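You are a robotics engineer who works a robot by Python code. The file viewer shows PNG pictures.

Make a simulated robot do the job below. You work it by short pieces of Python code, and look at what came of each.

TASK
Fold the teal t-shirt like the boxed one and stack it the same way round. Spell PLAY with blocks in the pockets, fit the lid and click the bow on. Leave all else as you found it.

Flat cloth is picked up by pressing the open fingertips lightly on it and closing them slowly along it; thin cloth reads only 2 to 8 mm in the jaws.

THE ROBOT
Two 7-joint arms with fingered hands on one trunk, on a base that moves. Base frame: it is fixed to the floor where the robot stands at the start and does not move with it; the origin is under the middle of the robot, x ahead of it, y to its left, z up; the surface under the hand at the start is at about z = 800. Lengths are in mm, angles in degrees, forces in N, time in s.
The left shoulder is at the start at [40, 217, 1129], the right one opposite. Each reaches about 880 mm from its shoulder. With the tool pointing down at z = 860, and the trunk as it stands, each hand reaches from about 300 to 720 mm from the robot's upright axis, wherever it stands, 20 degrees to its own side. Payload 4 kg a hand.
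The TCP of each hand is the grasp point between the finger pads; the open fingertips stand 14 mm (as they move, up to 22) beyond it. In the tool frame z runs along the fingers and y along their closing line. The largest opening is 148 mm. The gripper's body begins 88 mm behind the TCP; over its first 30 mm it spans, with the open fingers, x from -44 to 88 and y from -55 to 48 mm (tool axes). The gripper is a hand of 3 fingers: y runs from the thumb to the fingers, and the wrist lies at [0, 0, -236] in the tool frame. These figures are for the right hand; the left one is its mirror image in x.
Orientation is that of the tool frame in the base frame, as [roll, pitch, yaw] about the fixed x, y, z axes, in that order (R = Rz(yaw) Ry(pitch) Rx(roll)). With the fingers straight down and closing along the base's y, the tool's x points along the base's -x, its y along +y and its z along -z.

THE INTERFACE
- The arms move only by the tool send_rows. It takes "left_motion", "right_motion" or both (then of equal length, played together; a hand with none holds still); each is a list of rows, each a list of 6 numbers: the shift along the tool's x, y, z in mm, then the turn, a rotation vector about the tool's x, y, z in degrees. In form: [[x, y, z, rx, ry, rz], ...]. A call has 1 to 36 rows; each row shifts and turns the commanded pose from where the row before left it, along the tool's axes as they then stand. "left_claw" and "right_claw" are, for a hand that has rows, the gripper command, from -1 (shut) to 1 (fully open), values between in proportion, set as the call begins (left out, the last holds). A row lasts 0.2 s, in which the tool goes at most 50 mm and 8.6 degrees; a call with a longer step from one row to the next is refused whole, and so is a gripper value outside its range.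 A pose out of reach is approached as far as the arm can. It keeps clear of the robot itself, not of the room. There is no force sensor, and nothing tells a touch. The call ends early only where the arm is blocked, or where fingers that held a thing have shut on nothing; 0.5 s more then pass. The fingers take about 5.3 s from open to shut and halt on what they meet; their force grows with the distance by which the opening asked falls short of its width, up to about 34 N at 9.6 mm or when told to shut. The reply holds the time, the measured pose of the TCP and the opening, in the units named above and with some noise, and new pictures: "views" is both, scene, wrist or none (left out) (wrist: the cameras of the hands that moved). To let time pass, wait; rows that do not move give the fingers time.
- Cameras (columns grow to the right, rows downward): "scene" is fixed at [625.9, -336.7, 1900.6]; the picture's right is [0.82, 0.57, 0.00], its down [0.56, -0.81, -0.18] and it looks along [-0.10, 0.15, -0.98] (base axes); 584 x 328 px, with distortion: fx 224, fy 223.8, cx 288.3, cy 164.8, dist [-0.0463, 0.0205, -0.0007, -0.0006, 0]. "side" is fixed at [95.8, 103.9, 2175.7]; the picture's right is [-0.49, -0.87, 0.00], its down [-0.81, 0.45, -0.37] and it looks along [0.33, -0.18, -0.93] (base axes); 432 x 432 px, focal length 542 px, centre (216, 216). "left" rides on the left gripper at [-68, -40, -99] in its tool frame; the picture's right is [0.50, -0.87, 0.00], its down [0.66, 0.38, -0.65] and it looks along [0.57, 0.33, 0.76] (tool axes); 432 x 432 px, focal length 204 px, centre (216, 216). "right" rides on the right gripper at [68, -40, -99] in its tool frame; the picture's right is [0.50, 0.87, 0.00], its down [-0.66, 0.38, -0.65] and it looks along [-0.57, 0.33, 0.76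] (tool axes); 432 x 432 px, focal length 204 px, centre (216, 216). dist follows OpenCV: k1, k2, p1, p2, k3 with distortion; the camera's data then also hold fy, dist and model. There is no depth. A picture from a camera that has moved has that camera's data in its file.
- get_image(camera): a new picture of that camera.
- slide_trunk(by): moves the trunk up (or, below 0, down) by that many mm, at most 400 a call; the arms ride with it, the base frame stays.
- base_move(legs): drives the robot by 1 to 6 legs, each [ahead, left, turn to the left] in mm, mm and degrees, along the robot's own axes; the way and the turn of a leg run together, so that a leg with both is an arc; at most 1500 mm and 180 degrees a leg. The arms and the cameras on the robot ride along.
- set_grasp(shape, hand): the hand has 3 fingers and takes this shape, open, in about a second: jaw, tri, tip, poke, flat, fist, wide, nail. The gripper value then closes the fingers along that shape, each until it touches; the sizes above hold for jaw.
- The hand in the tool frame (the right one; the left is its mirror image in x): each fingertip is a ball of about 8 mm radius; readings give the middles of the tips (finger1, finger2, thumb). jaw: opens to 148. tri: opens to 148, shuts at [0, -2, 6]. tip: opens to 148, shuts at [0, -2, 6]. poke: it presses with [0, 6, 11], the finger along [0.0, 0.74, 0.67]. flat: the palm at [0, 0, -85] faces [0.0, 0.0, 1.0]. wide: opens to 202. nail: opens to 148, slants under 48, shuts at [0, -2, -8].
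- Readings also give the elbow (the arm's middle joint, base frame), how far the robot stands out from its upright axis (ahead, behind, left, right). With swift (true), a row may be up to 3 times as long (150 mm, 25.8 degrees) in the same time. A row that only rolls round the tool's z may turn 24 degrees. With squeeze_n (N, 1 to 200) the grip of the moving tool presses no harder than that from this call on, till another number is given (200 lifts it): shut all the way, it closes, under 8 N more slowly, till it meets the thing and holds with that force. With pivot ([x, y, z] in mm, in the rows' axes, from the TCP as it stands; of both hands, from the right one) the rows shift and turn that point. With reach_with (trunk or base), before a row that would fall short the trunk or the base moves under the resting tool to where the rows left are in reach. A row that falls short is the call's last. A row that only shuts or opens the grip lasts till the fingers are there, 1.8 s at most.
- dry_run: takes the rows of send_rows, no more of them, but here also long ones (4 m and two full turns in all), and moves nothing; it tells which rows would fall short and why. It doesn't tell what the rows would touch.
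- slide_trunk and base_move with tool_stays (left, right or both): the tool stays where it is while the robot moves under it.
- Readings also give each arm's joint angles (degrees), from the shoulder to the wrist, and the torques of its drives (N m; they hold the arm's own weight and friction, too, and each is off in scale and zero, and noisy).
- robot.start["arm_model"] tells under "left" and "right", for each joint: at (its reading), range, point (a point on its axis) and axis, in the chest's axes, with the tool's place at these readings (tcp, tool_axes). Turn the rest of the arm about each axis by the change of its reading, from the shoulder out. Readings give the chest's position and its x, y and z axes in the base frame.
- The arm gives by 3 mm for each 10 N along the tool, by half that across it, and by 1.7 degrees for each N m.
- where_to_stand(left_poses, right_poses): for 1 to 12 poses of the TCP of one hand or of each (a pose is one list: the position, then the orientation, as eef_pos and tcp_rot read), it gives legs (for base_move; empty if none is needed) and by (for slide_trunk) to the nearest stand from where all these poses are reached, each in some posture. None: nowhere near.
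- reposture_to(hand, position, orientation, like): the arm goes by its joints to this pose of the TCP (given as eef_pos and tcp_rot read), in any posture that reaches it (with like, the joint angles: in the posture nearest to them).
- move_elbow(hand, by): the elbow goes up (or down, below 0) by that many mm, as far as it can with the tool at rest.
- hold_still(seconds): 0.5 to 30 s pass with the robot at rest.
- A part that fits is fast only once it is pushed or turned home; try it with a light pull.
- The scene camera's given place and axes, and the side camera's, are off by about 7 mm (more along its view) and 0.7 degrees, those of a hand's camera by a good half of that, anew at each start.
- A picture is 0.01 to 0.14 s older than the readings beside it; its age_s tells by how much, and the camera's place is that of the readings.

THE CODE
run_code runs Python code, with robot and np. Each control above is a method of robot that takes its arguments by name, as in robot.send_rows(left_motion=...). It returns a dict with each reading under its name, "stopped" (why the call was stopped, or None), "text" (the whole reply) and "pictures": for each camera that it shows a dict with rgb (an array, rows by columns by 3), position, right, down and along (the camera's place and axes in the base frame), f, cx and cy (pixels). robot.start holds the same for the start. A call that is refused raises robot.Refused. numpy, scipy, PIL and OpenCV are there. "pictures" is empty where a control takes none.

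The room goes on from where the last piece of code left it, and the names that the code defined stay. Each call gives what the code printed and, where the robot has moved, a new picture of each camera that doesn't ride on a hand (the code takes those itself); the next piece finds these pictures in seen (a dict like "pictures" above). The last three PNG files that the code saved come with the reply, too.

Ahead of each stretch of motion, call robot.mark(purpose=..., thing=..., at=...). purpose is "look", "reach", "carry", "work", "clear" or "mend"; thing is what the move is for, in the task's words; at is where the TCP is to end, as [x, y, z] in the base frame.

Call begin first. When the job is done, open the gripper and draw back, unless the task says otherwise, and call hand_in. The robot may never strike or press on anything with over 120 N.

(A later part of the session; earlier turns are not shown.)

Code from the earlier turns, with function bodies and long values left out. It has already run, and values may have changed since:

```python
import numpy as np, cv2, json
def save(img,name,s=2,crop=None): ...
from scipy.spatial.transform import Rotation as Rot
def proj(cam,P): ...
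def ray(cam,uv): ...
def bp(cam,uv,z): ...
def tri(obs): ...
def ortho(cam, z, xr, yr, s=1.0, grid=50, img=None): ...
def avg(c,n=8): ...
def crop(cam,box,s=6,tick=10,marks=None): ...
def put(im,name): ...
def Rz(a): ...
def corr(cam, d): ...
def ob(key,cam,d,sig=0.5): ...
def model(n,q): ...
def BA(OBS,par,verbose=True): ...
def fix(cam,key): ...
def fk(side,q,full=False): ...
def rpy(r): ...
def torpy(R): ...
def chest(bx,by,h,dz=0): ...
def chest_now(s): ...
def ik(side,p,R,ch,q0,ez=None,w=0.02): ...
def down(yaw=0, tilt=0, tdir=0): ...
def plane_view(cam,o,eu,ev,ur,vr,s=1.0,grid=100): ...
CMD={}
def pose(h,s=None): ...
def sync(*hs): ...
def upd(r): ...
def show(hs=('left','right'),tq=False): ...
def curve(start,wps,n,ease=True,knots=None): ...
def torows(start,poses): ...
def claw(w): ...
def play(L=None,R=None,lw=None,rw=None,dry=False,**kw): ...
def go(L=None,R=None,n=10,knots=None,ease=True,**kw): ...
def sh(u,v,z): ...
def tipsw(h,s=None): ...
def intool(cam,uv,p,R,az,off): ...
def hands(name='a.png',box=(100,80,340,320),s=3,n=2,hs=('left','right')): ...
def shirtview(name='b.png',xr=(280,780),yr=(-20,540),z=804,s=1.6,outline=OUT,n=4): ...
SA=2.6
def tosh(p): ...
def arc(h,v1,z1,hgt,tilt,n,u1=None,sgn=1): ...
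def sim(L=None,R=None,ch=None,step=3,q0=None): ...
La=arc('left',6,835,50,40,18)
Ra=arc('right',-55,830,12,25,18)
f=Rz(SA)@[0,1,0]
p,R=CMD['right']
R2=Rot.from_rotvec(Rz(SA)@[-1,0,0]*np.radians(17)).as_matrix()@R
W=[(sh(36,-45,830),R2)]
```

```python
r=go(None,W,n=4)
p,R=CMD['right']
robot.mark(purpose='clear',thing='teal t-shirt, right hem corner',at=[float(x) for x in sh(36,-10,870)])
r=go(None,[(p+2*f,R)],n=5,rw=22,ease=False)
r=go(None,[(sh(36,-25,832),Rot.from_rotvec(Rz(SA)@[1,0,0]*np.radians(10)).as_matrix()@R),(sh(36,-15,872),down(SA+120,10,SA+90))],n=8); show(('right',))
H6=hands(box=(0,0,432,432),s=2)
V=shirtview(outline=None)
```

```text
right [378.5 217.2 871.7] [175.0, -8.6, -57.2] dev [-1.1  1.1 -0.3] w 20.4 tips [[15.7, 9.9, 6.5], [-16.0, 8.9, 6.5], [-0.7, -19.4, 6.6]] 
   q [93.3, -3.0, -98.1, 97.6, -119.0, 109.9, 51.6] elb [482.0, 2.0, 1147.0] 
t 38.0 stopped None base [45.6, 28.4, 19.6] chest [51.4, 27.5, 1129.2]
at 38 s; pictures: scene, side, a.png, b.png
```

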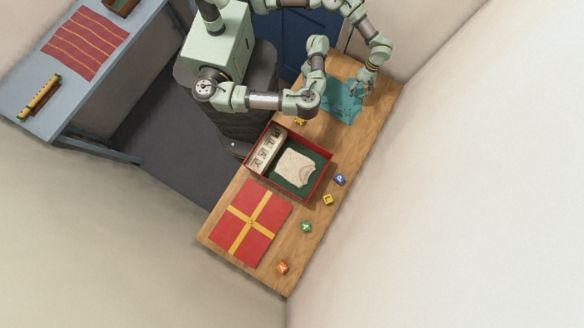

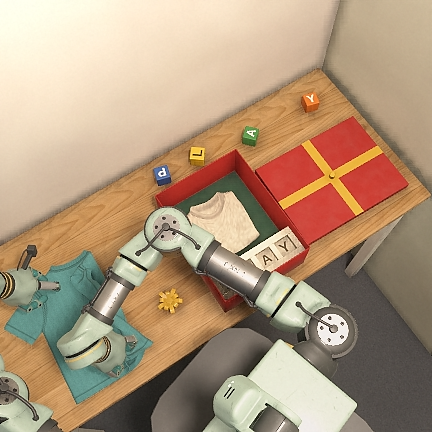

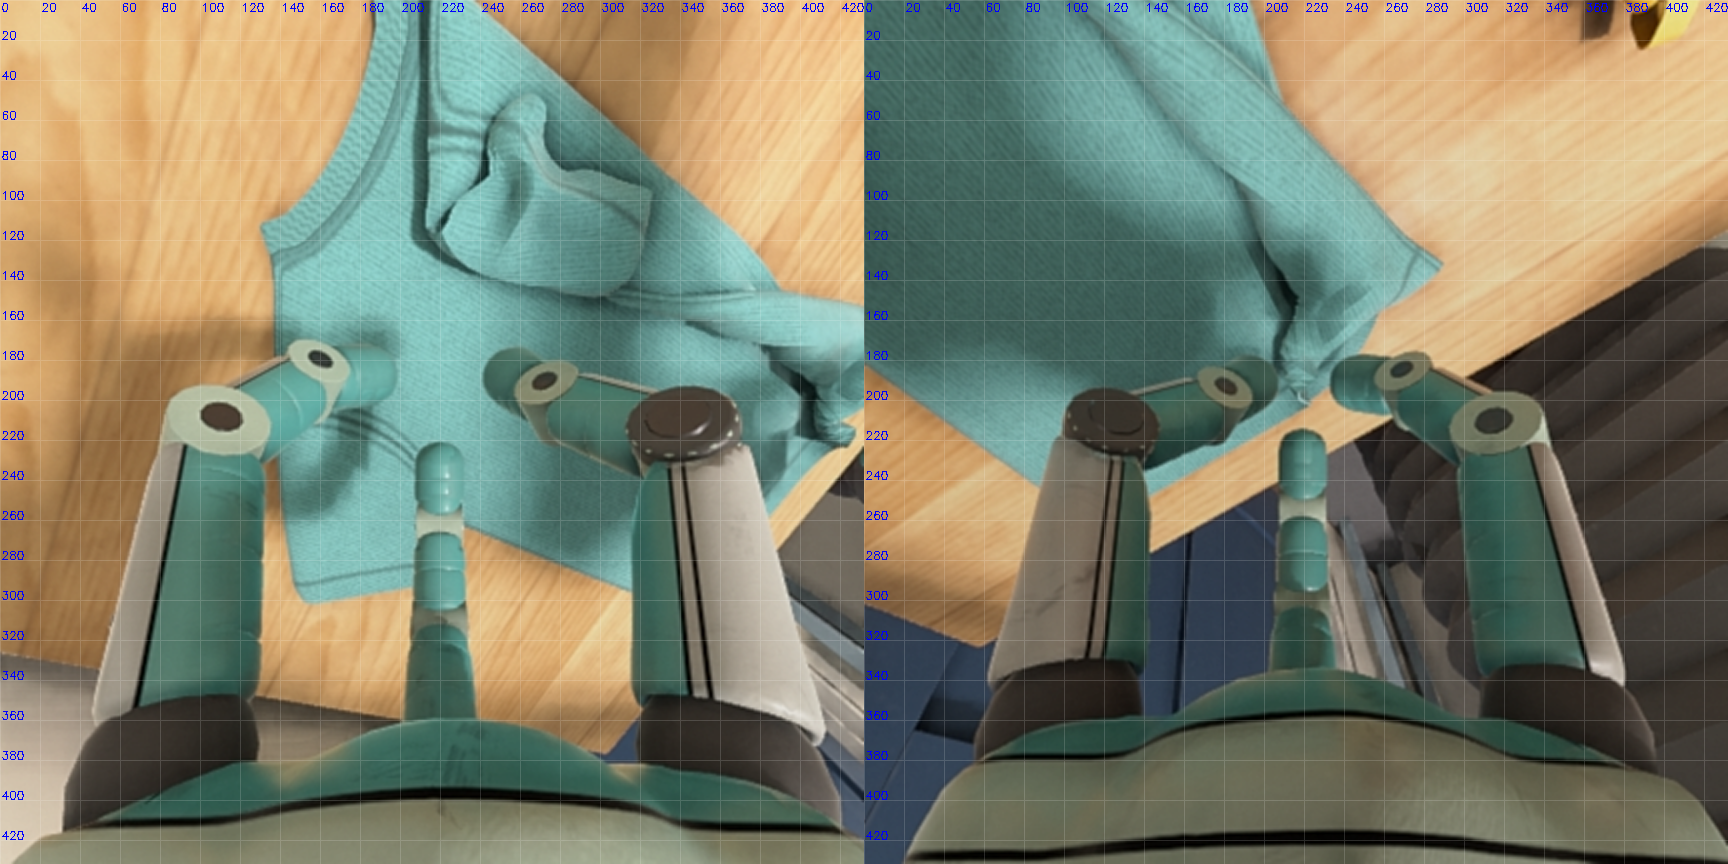

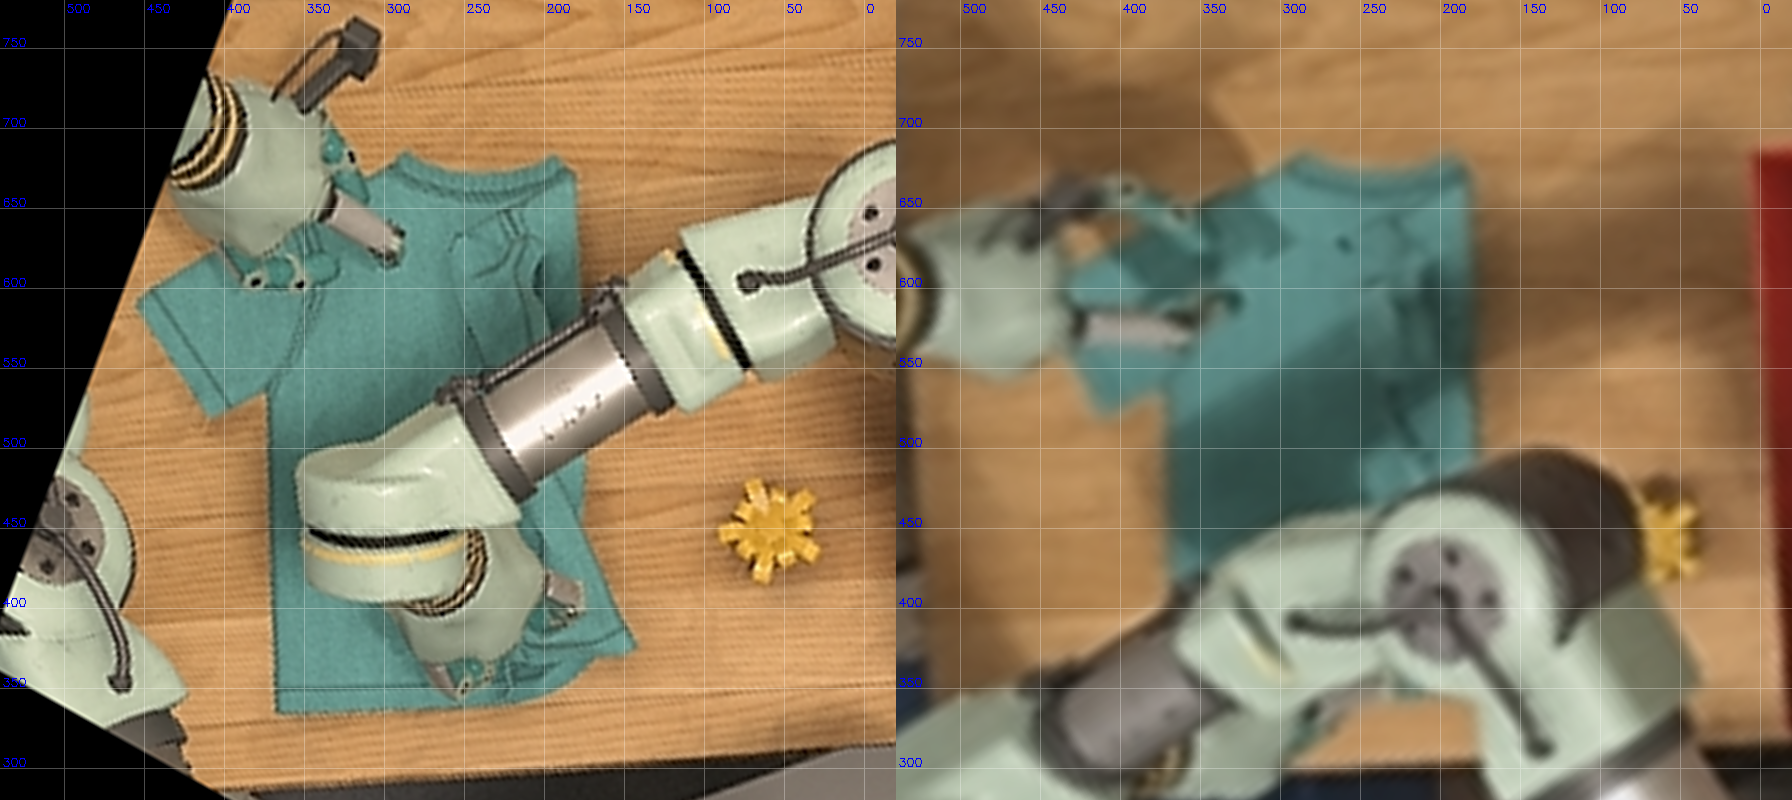

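```python
cr=fix(H6['right'],'right'); cl=fix(H6['left'],'left')
put(np.hstack([ortho(cr,805,(310,520),(110,280),4,grid=10),ortho(fix(V['side'],'side') if 0 else V['side'],805,(310,520),(110,280),4,grid=10)]),'a.png')
put(crop(H6['right'],(120,0,320,230),5),'b.png')
print(bp(cr,(289.5,132),804))
```

```text
[370.72139214 138.43499557 804.        ]
at 38 s; pictures: a.png, b.png
```

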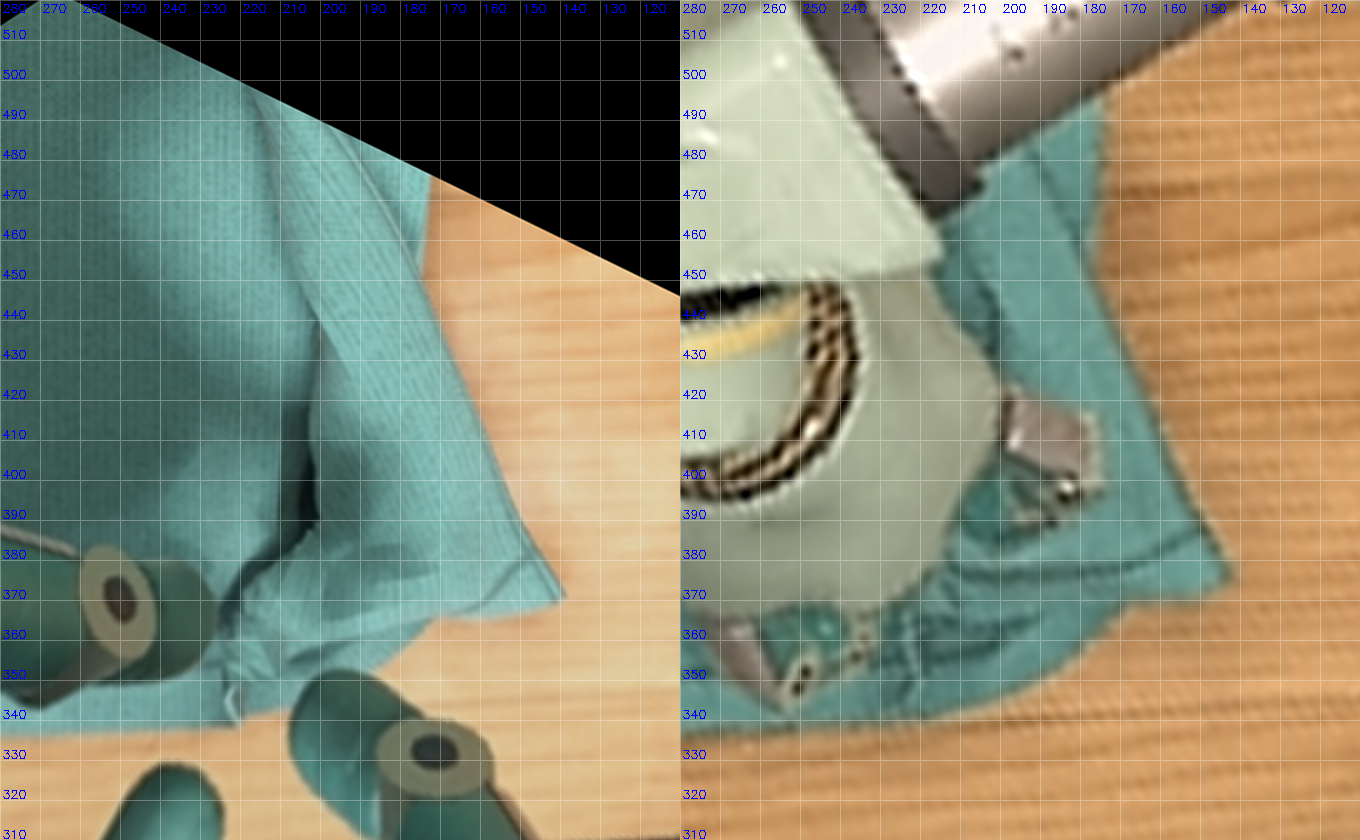

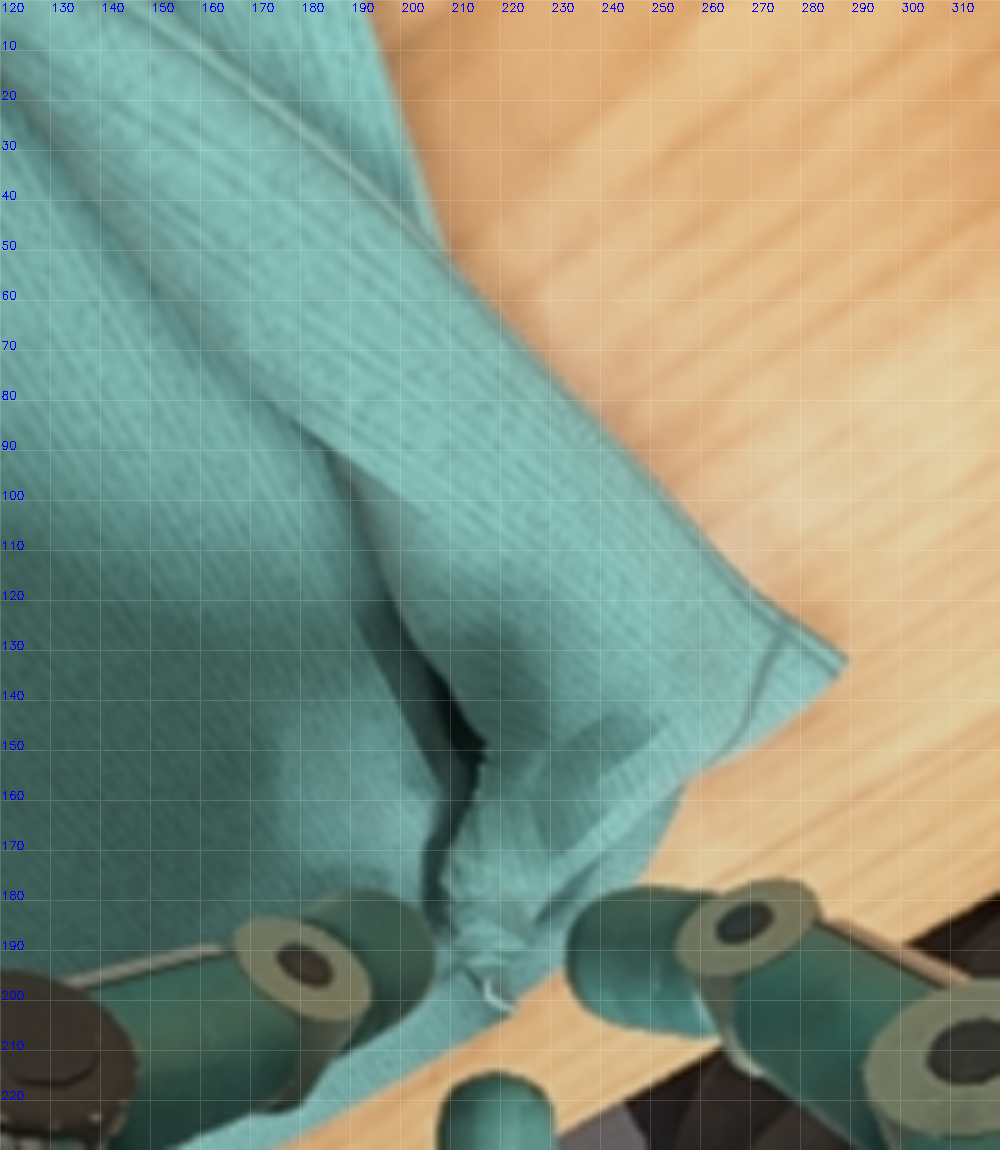

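```python
g=np.array([379,153,0.]); Rg=down(93)
robot.mark(purpose='mend',thing='teal t-shirt, right hem corner',at=[379.,153.,816.])
r=go(None,[(g+[1,3,842],Rg),(g+[1,-1,822],Rg),(g+[1,-1,815.3],Rg)],n=12); show(('right',))
H7=hands(hs=('right',),s=4)
```

```text
right [378.8 153.4 816.5] [-180.0, 0.1, -86.9] dev [-1.2  1.4  1.2] w 20.9 tips [[15.7, 9.9, 6.5], [-16.3, 8.9, 4.8], [-0.7, -19.4, 6.6]] 
   q [80.6, 12.5, -94.7, 117.6, -135.7, 107.1, 87.9] elb [510.0, -93.0, 1069.0] 
t 41.0 stopped None base [45.6, 28.4, 19.6] chest [50.8, 27.2, 1129.6]
at 41 s; pictures: scene, side, a.png
```

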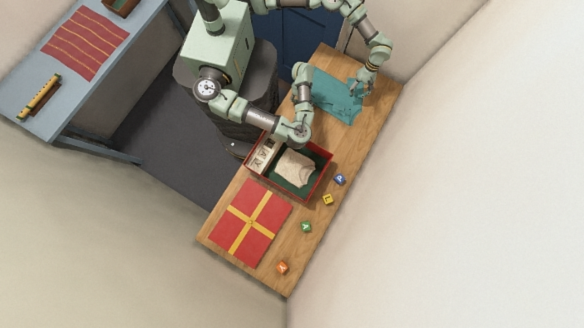

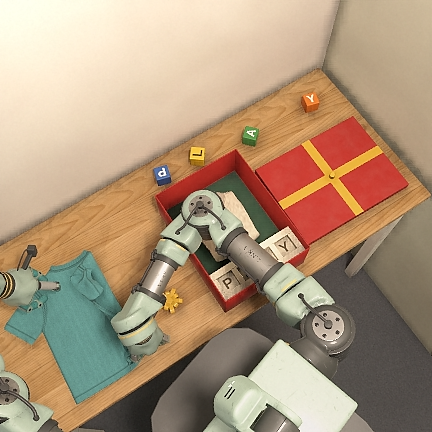

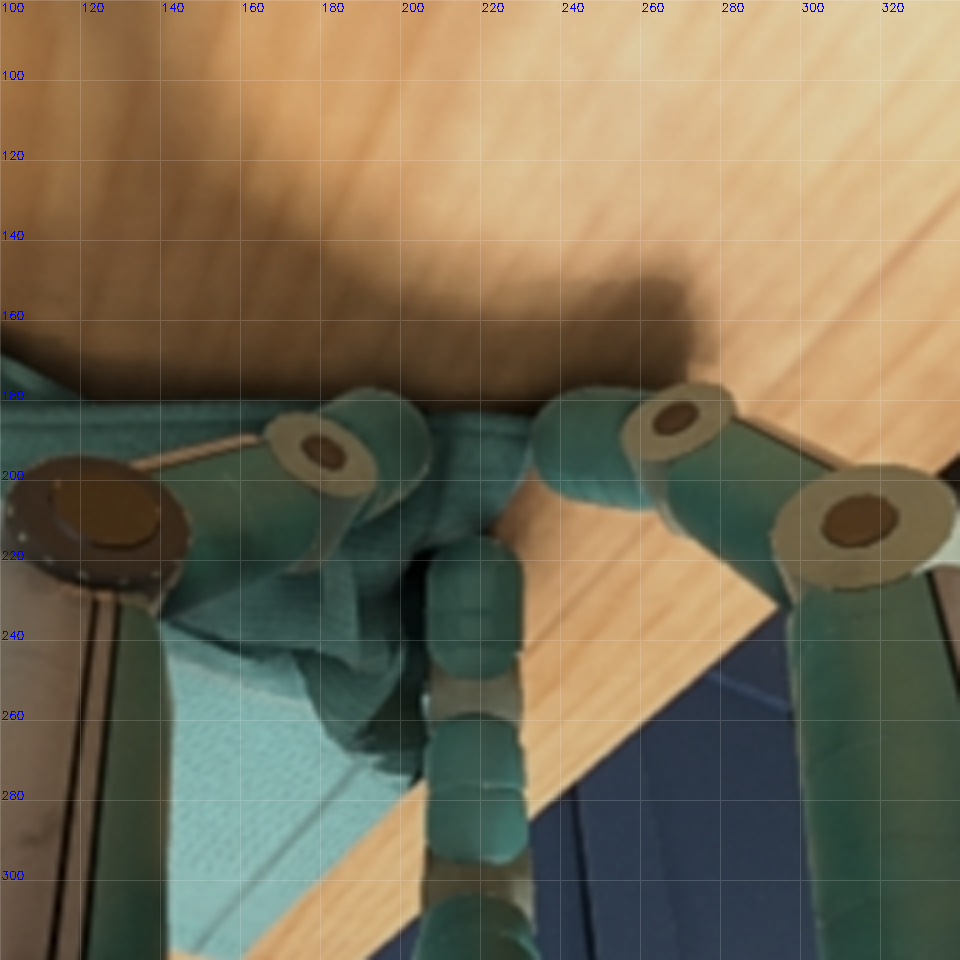

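```python
robot.mark(purpose='mend',thing='teal t-shirt, fold the right hem corner in',at=[float(x) for x in sh(14,-16,826)])
r=go(None,[(CMD['right'][0]+[0,2,0],Rg)],n=5,rw=0,ease=False); show(('right',))
Ra=arc('right',-16,826,30,25,12,u1=14)
r=play(None,Ra[:6]); show(('right',))
H7=hands(hs=('right',),s=3,box=(60,40,380,320))
```

```text
right [379.7 153.7 816.6] [-179.9, 0.0, -87.0] dev [-0.3 -0.3  1.3] w 0.0 tips [[2.8, 4.8, 6.2], [-7.9, 6.0, 4.7], [0.3, -7.5, 5.8]] 
   q [80.7, 12.4, -94.7, 117.3, -135.7, 107.2, 87.9] elb [510.0, -92.0, 1069.0] 
t 43.1 stopped None base [45.6, 28.4, 19.6] chest [51.1, 26.9, 1129.6]
right [367.4 185.7 852.3] [-180.0, -12.5, -87.0] dev [-1.5  1.6 -1. ] w 0.0 tips [[2.8, 4.8, 6.2], [-7.9, 6.0, 4.7], [0.3, -7.5, 5.8]] 
   q [88.1, -0.4, -96.4, 103.5, -126.3, 116.7, 81.8] elb [489.0, -13.0, 1115.0] 
t 44.8 stopped None base [45.6, 28.4, 19.6] chest [51.1, 28.3, 1129.5]
at 45 s; pictures: scene, side, a.png
```

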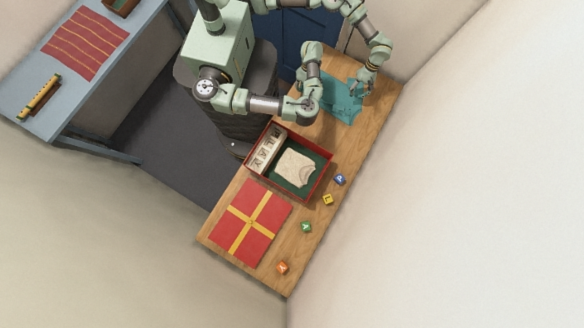

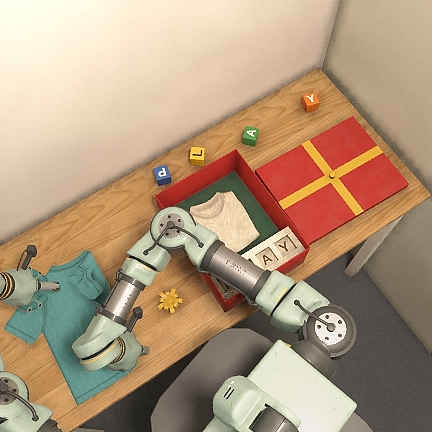

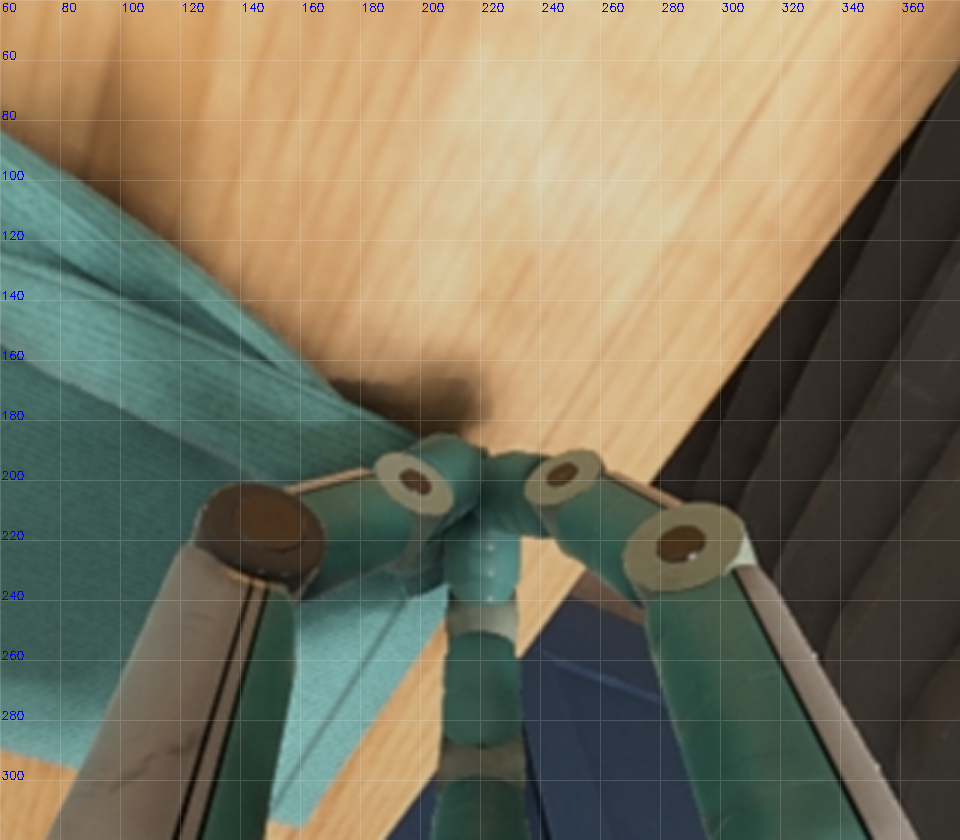

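```python
r=play(None,Ra[6:])
p,R=CMD['right']
robot.mark(purpose='clear',thing='teal t-shirt, right hem corner',at=[float(x) for x in sh(14,5,875)])
r=go(None,[(p+3*f,R)],n=4,rw=20,ease=False)
r=go(None,[(sh(14,2,833),R),(sh(16,5,875),down(93,5,SA+90))],n=7); show(('right',))
H7=hands(box=(0,0,432,432),s=2)
V=shirtview(outline=None)
```

```text
right [357.9 236.6 875. ] [180.0, -5.1, -86.9] dev [-0.9  1.4  0. ] w 21.4 tips [[16.8, 8.6, 6.3], [-16.1, 9.1, 4.8], [-0.2, -18.0, 5.9]] 
   q [89.0, -3.8, -92.2, 100.0, -126.2, 113.0, 83.3] elb [480.0, 7.0, 1123.0] 
t 50.2 stopped None base [45.6, 28.4, 19.6] chest [51.4, 27.6, 1129.5]
at 50 s; pictures: scene, side, a.png, b.png
```

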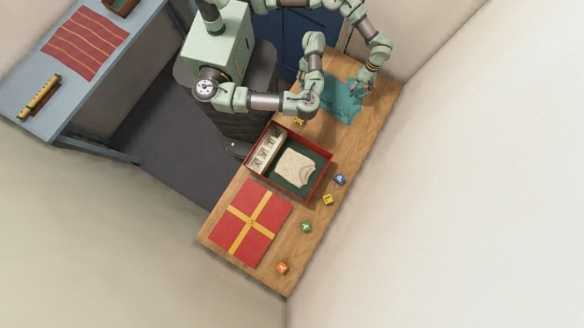

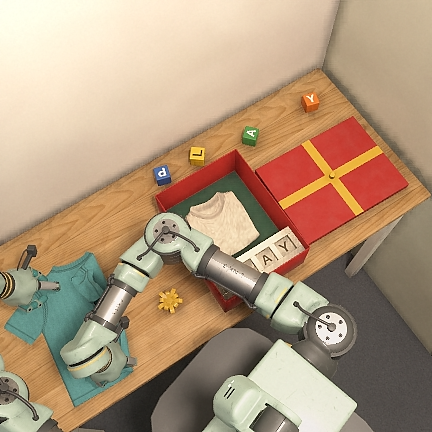

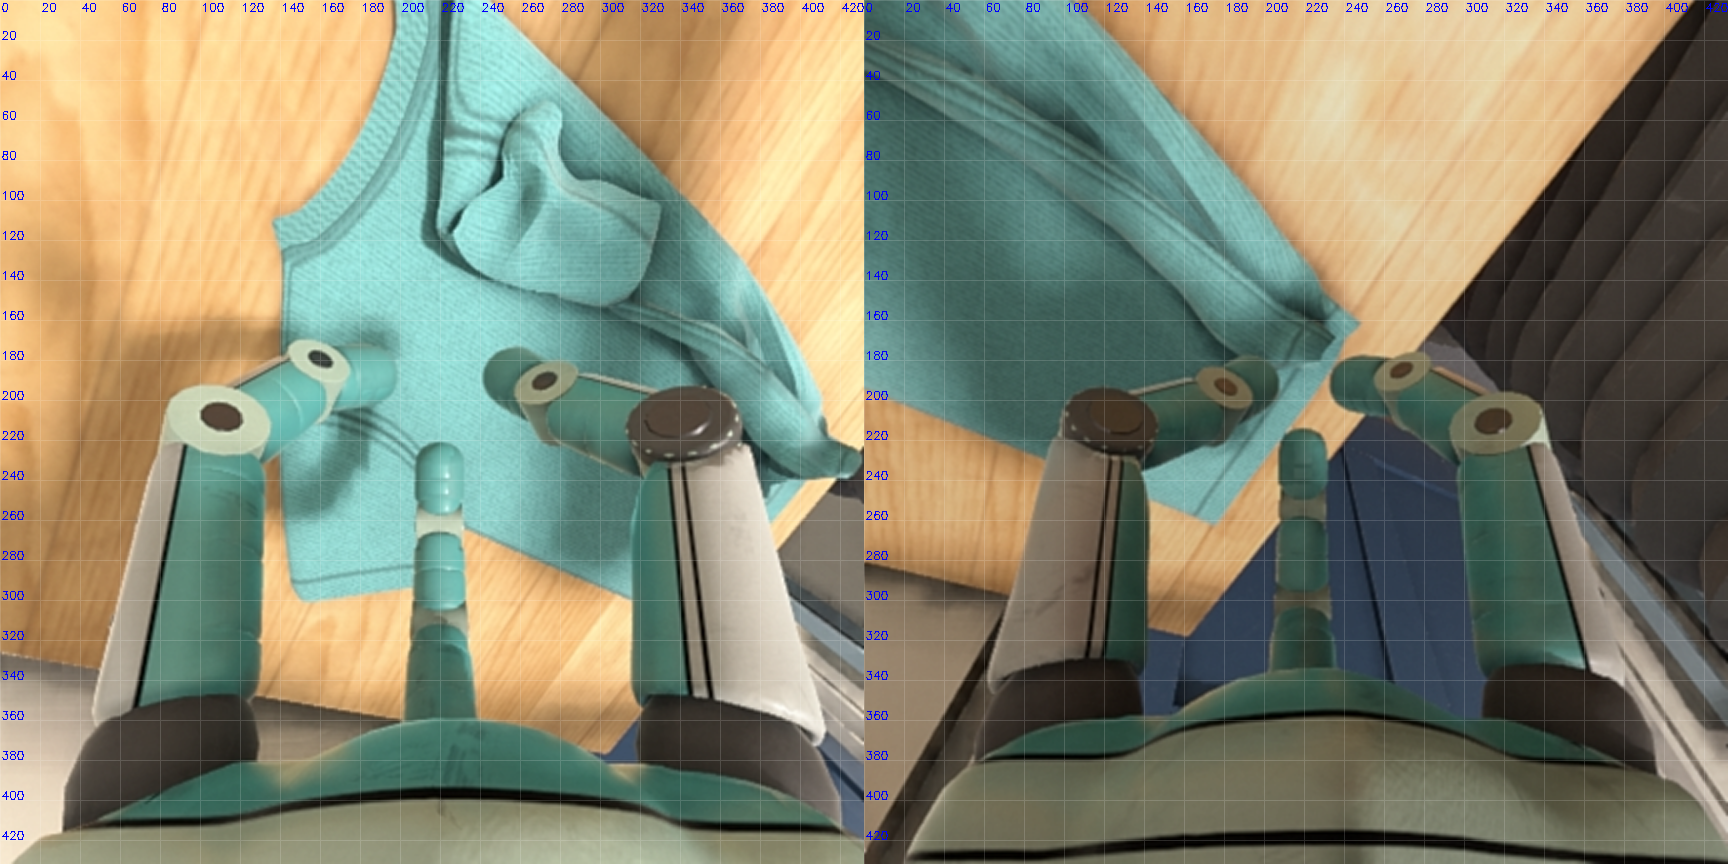

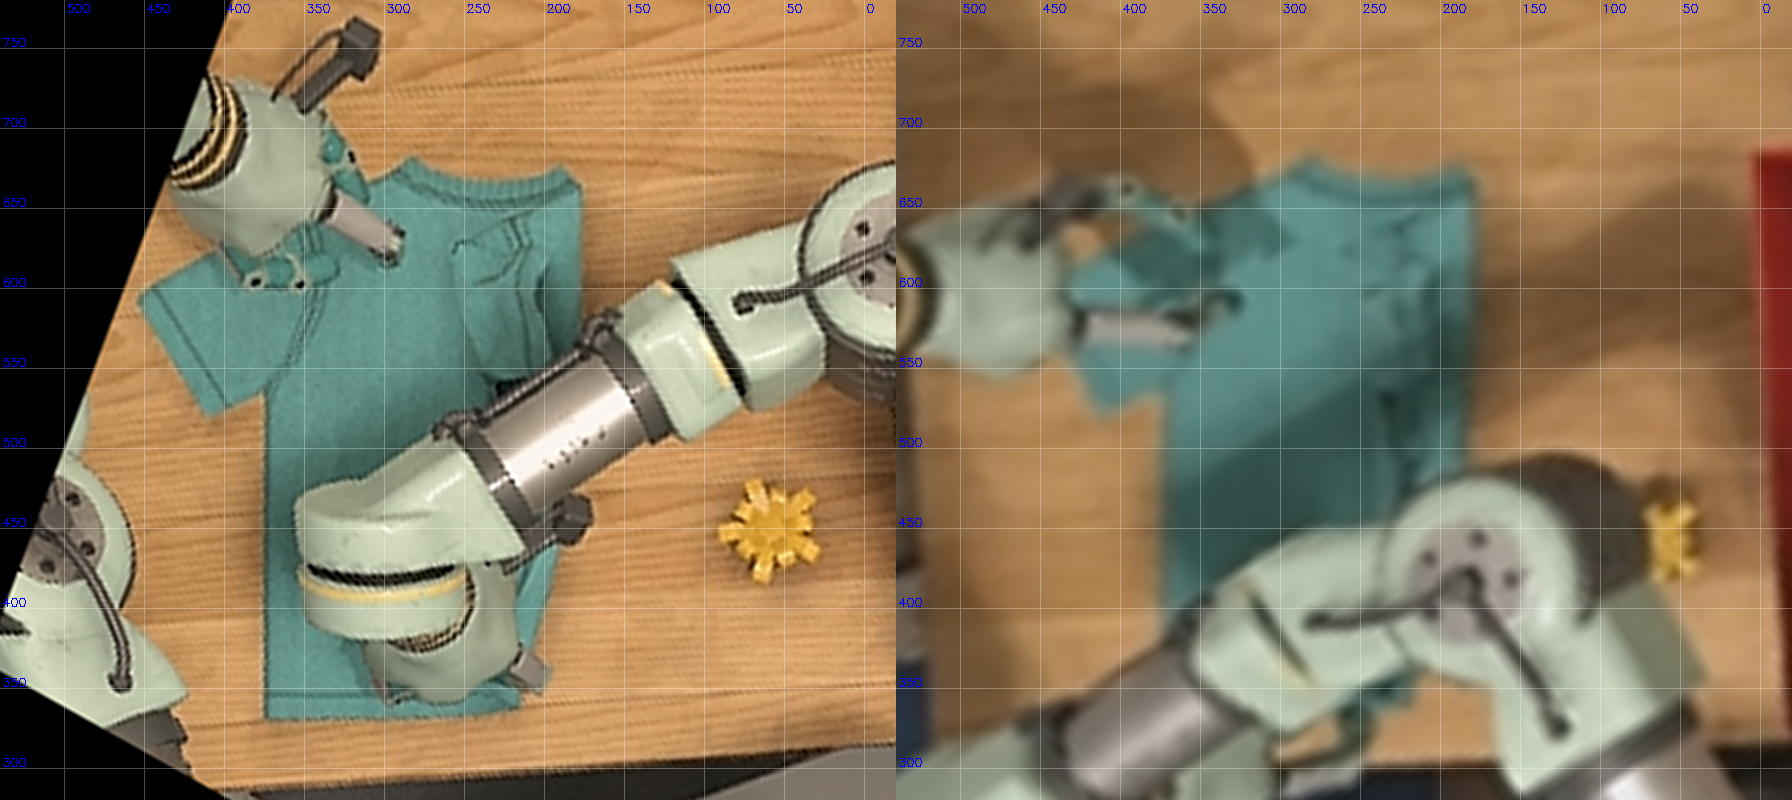

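```python
H7={k:avg(k,6) for k in ['left','right']}
cr=fix(H7['right'],'right'); cl=fix(H7['left'],'left')
put(np.hstack([ortho(cr,808,(310,560),(150,330),3.6,grid=20),ortho(cl,808,(310,700),(150,330),3.6*250/390,grid=20)[:900]]),'a.png')
def enh(im):
    g=cv2.cvtColor(im,cv2.COLOR_RGB2LAB); g[...,0]=cv2.createCLAHE(3.0,(4,4)).apply(g[...,0]); return cv2.cvtColor(g,cv2.COLOR_LAB2RGB)
put(enh(crop(H7['right'],(0,0,280,280),4,40)),'b.png')
put(enh(crop(H7['left'],(180,0,432,280),4,40)),'c.png')
```

```text
at 50 s; pictures: a.png, b.png, c.png
```

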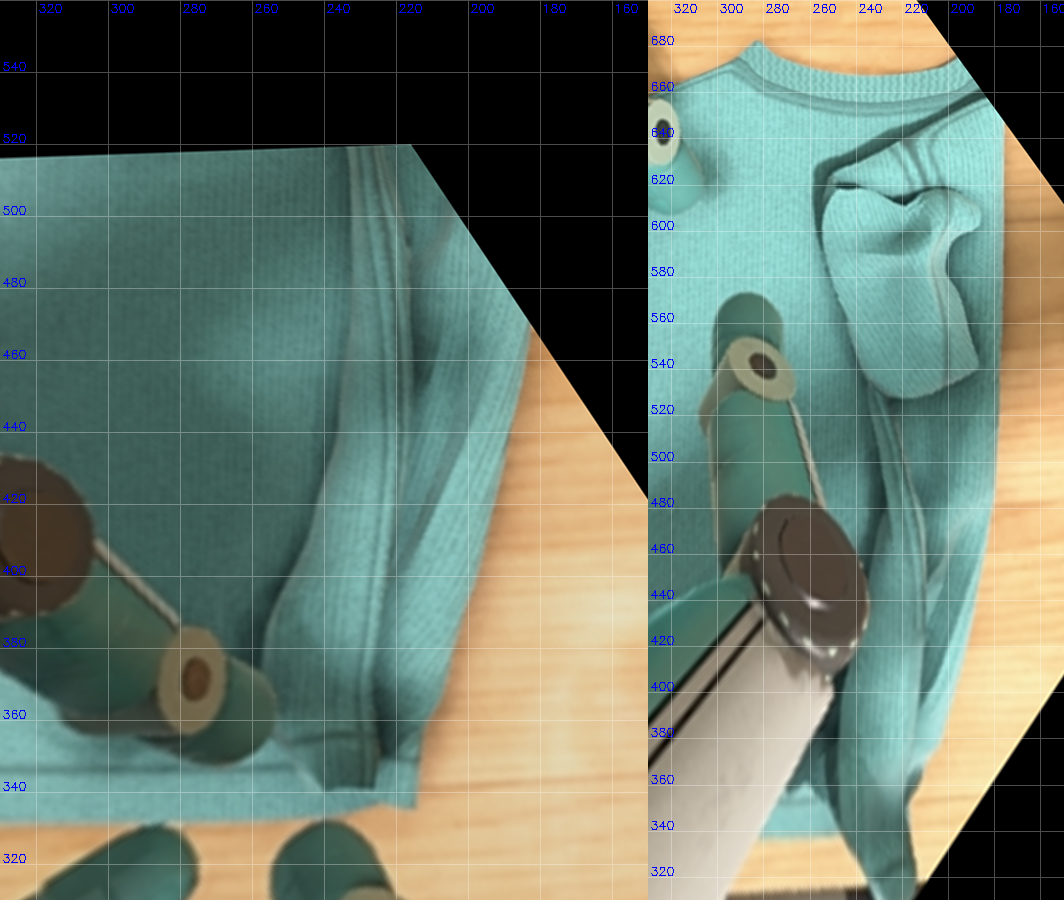

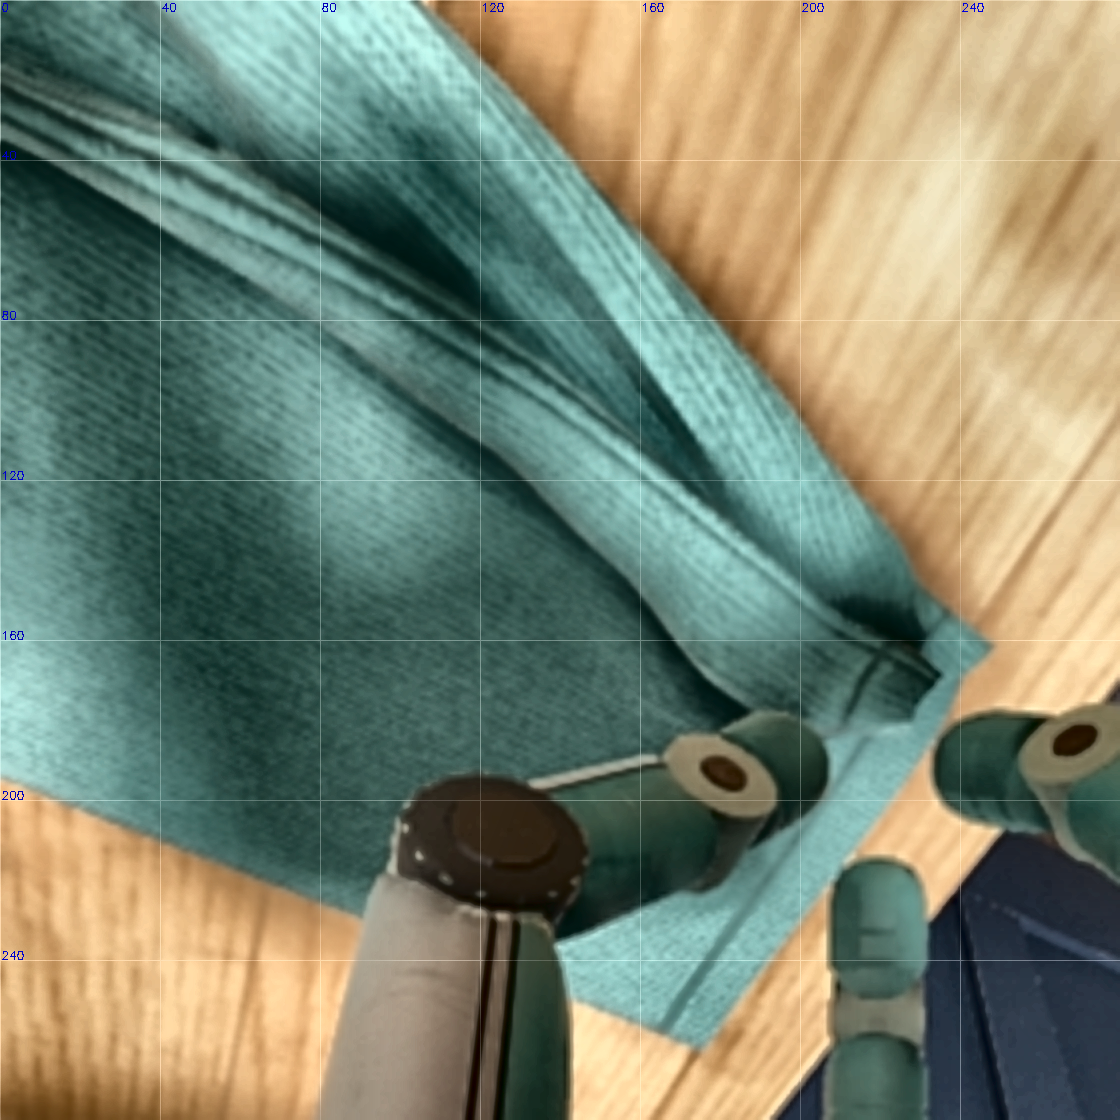

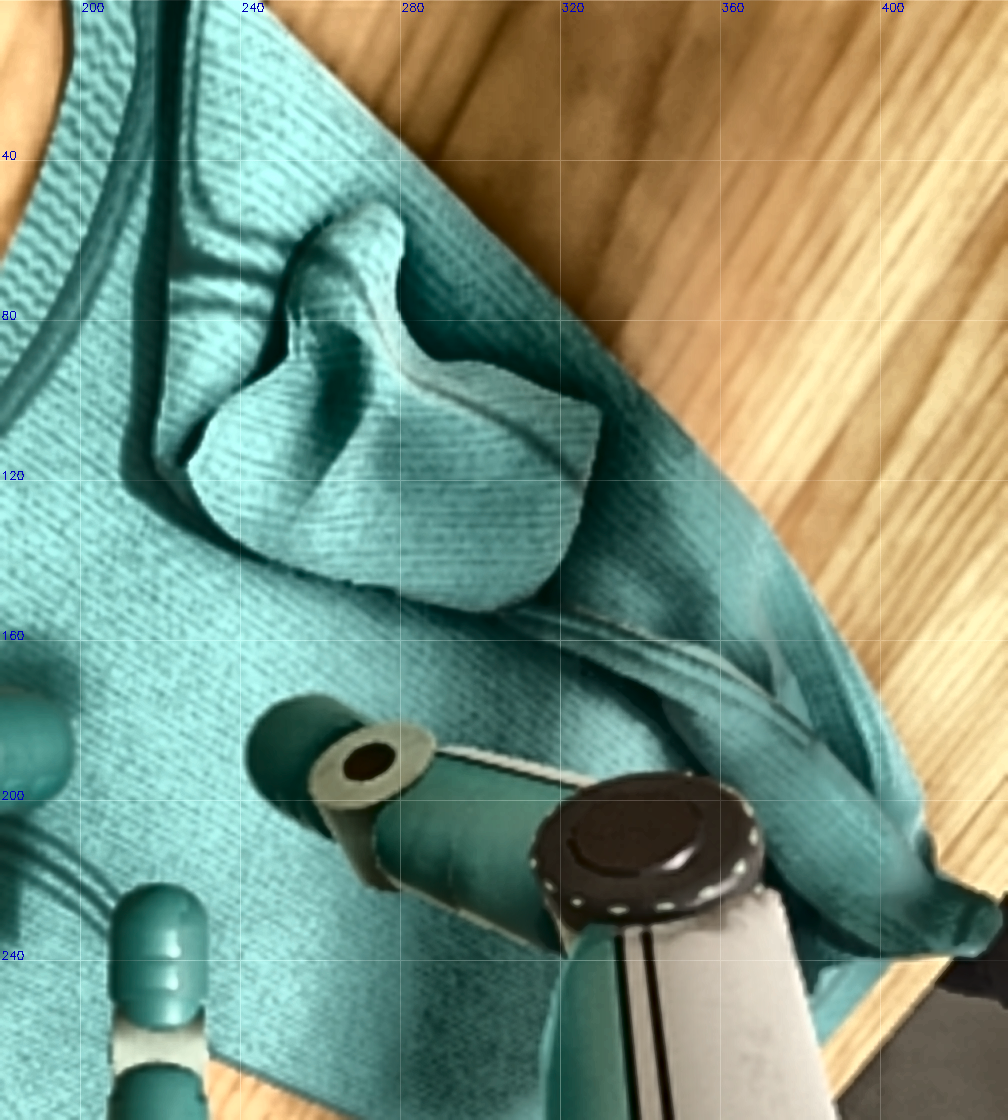

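```python
SO=np.array([333,239,0]); SA=0
gL=np.array([637,181,0.]); gR=np.array([392,205,0.]); R60=down(60)
L=[((622,240,880),down(20,8,90)),(gL+[0,0,850],R60)]; R=[(gR+[0,0,850],R60)]
r=go(L+[(gL+[0,0,815],R60)],R+[(gR+[0,0,815],R60)],n=16,dry=True)
sim(curve(CMD['left'],L,14),curve(CMD['right'],R,14),step=7);
```

```text
DRY every row is in reach
left fingertips at the last pose, as now bent (base frame): [[636.0, 207.0, 809.0], [615.0, 171.0, 809.0], [657.0, 171.0, 809.0]]
right fingertips at the last pose, as now bent (base frame): [[375.0, 198.0, 808.0], [391.0, 225.0, 809.0], [406.0, 198.0, 808.0]]
6 left [621. 246. 880.] [ 106.   -3. -142.   51.  -50.   74.  -85.] 0.0 elb [ 360.  329. 1208.] wr [ 618.  283. 1113.]
6 right [375. 220. 862.] [  85.    2.  -90.  103. -131.  113.   97.] 0.0 elb [ 494.  -23. 1098.] wr [ 376.  230. 1098.]
13 left [637. 181. 850.] [ 100.  -17. -147.   36.  -55.   81.  -36.] 0.0 elb [ 376.  242. 1165.] wr [ 637.  181. 1086.]
13 right [392. 205. 850.] [  81.    6.  -88.  106. -136.  114.  112.] 0.0 elb [ 501.  -52. 1075.] wr [ 392.  205. 1086.]
at 50 s; pictures: scene, side
```

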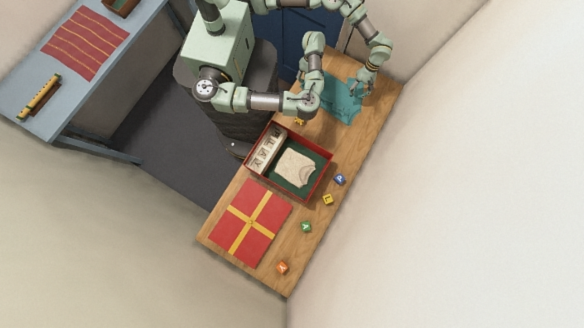

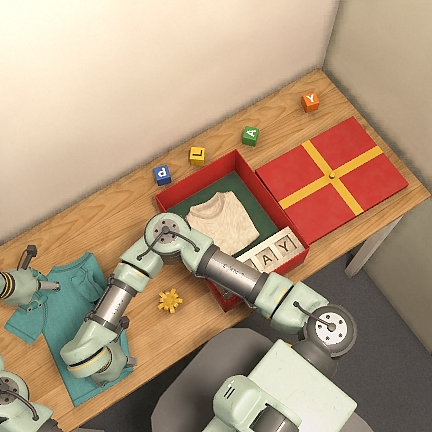

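```python
L=[((614,275,880),down(5,15,90)),((628,215,875),down(40,4,90)),(gL+[0,0,850],R60)]; R=[((380,200,872),down(70,14,-90)),((392,190,865),down(60,20,-90)),((392,190,865),down(60,20,-90))]
kn=[0.4,0.7,1.0]
sim(curve(CMD['left'],L,16,knots=kn),curve(CMD['right'],R,16,knots=kn),step=4);
robot.mark(purpose='reach',thing='teal t-shirt, folded edge at the shoulder',at=[637.,181.,816.])
r=go(L,R,n=16,knots=kn,lw=26,rw=26); show()
H8={k:avg(k,4) for k in ['left','right']}
cr=fix(H8['right'],'right'); cl=fix(H8['left'],'left')
put(np.hstack([ortho(cl,808,(540,720),(130,300),4.5,grid=10),ortho(cr,808,(310,490),(130,300),4.5,grid=10)]),'a.png')
put(np.hstack([crop(H8[k],(0,0,432,432),2,20) for k in H8]),'b.png')
```

```text
3 left [609. 297. 880.] [ 103.    8. -135.   51.  -52.   77. -121.] 0.0 elb [ 341.  394. 1191.] wr [ 605.  371. 1103.]
3 right [370. 214. 874.] [  84.    6.  -87.  111. -132.  110.   97.] 0.0 elb [ 503.  -51. 1092.] wr [ 373.  196. 1109.]
7 left [618. 257. 879.] [ 106.   -0. -141.   51.  -50.   73.  -86.] 0.0 elb [ 356.  345. 1206.] wr [ 615.  304. 1110.]
7 right [385. 195. 870.] [  76.   16.  -81.  122. -141.  106.  113.] 0.0 elb [ 511. -115. 1049.] wr [ 386.  130. 1096.]
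11 left [632. 201. 870.] [ 104.  -13. -147.   43.  -51.   77.  -50.] 0.0 elb [ 372.  268. 1193.] wr [ 631.  212. 1105.]
11 right [392. 190. 865.] [  72.   19.  -79.  124. -144.  104.  118.] 0.0 elb [ 508. -138. 1029.] wr [ 392.  109. 1086.]
15 left [637. 181. 850.] [ 100.  -17. -147.   36.  -55.   81.  -36.] 0.0 elb [ 376.  242. 1165.] wr [ 637.  181. 1086.]
15 right [392. 190. 865.] [  72.   19.  -79.  124. -144.  104.  118.] 0.0 elb [ 508. -138. 1029.] wr [ 392.  109. 1086.]
Traceback (most recent call last):
  File "code32", line 6, in <module>
    r=go(L,R,n=16,knots=kn,lw=26,rw=26); show()
  File "code10", line 52, in go
    return play(curve(CMD['left'],L,n,ease,knots) if L else None,curve(CMD['right'],R,n,ease,knots) if R else None,**kw)
  File "code10", line 46, in play
    r=upd(robot.send_rows(**a,**kw))
          ~~~~~~~~~~~~~~~^^^^^^^^^^
Refused: row 8 steps farther than a row can; nothing moved
at 50 s; pictures: scene, side
```

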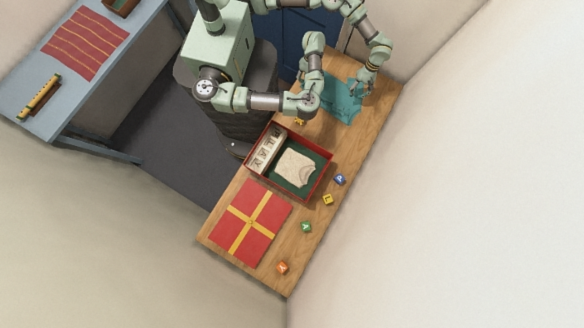

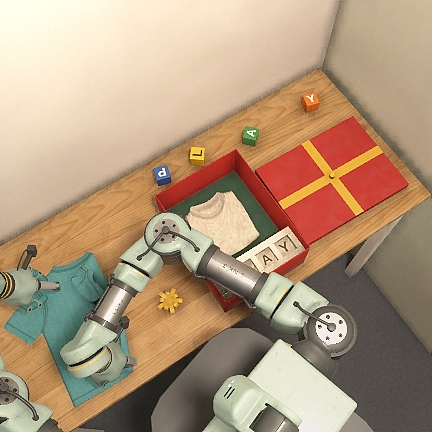

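```python
def okrows(h,ps):
    if ps is None: return True
    a=np.array(torows(CMD[h],ps)); return np.linalg.norm(a[:,:3],axis=1).max()<49 and np.linalg.norm(a[:,3:],axis=1).max()<8.4
def go(L=None,R=None,n=10,knots=None,ease=True,**kw):
    while True:
        a=curve(CMD['left'],L,n,ease,knots) if L else None; b=curve(CMD['right'],R,n,ease,knots) if R else None
        if okrows('left',a) and okrows('right',b): break
        n+=1
    assert n<=36,n
    return play(a,b,**kw)
R=[((380,200,872),down(70,12,-90)),((392,185,865),down(60,16,-90)),((392,185,865),down(60,16,-90))]
r=go(L,R,n=16,knots=kn,lw=26,rw=26); show()
H8={k:avg(k,4) for k in ['left','right']}
cr=fix(H8['right'],'right'); cl=fix(H8['left'],'left')
put(np.hstack([ortho(cl,808,(540,720),(130,300),4.5,grid=10),ortho(cr,808,(310,490),(130,300),4.5,grid=10)]),'a.png')
put(np.hstack([crop(H8[k],(0,0,432,432),2,20) for k in H8]),'b.png')
```

```text
left [635.9 183.3 850.5] [179.9, -0.1, -119.9] dev [-1.1  2.3  0.5] w 26.2 tips [[-17.8, 9.6, 5.3], [18.0, 10.9, 5.4], [0.6, -20.4, 6.3]] 
   q [97.1, -10.8, -124.7, 41.1, -82.4, 86.6, -30.1] elb [375.0, 274.0, 1156.0] 
right [390.8 187.1 864.5] [171.8, 14.0, -120.8] dev [-1.2  2.1 -0.5] w 26.7 tips [[17.9, 10.4, 6.5], [-18.3, 10.0, 6.5], [-0.1, -20.9, 5.6]] 
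   q [74.5, 17.1, -80.0, 123.0, -143.2, 107.9, 117.5] elb [509.0, -124.0, 1039.0] 
t 55.2 stopped None base [45.6, 28.4, 19.6] chest [51.7, 26.3, 1128.1]
at 55 s; pictures: scene, side, a.png, b.png
```

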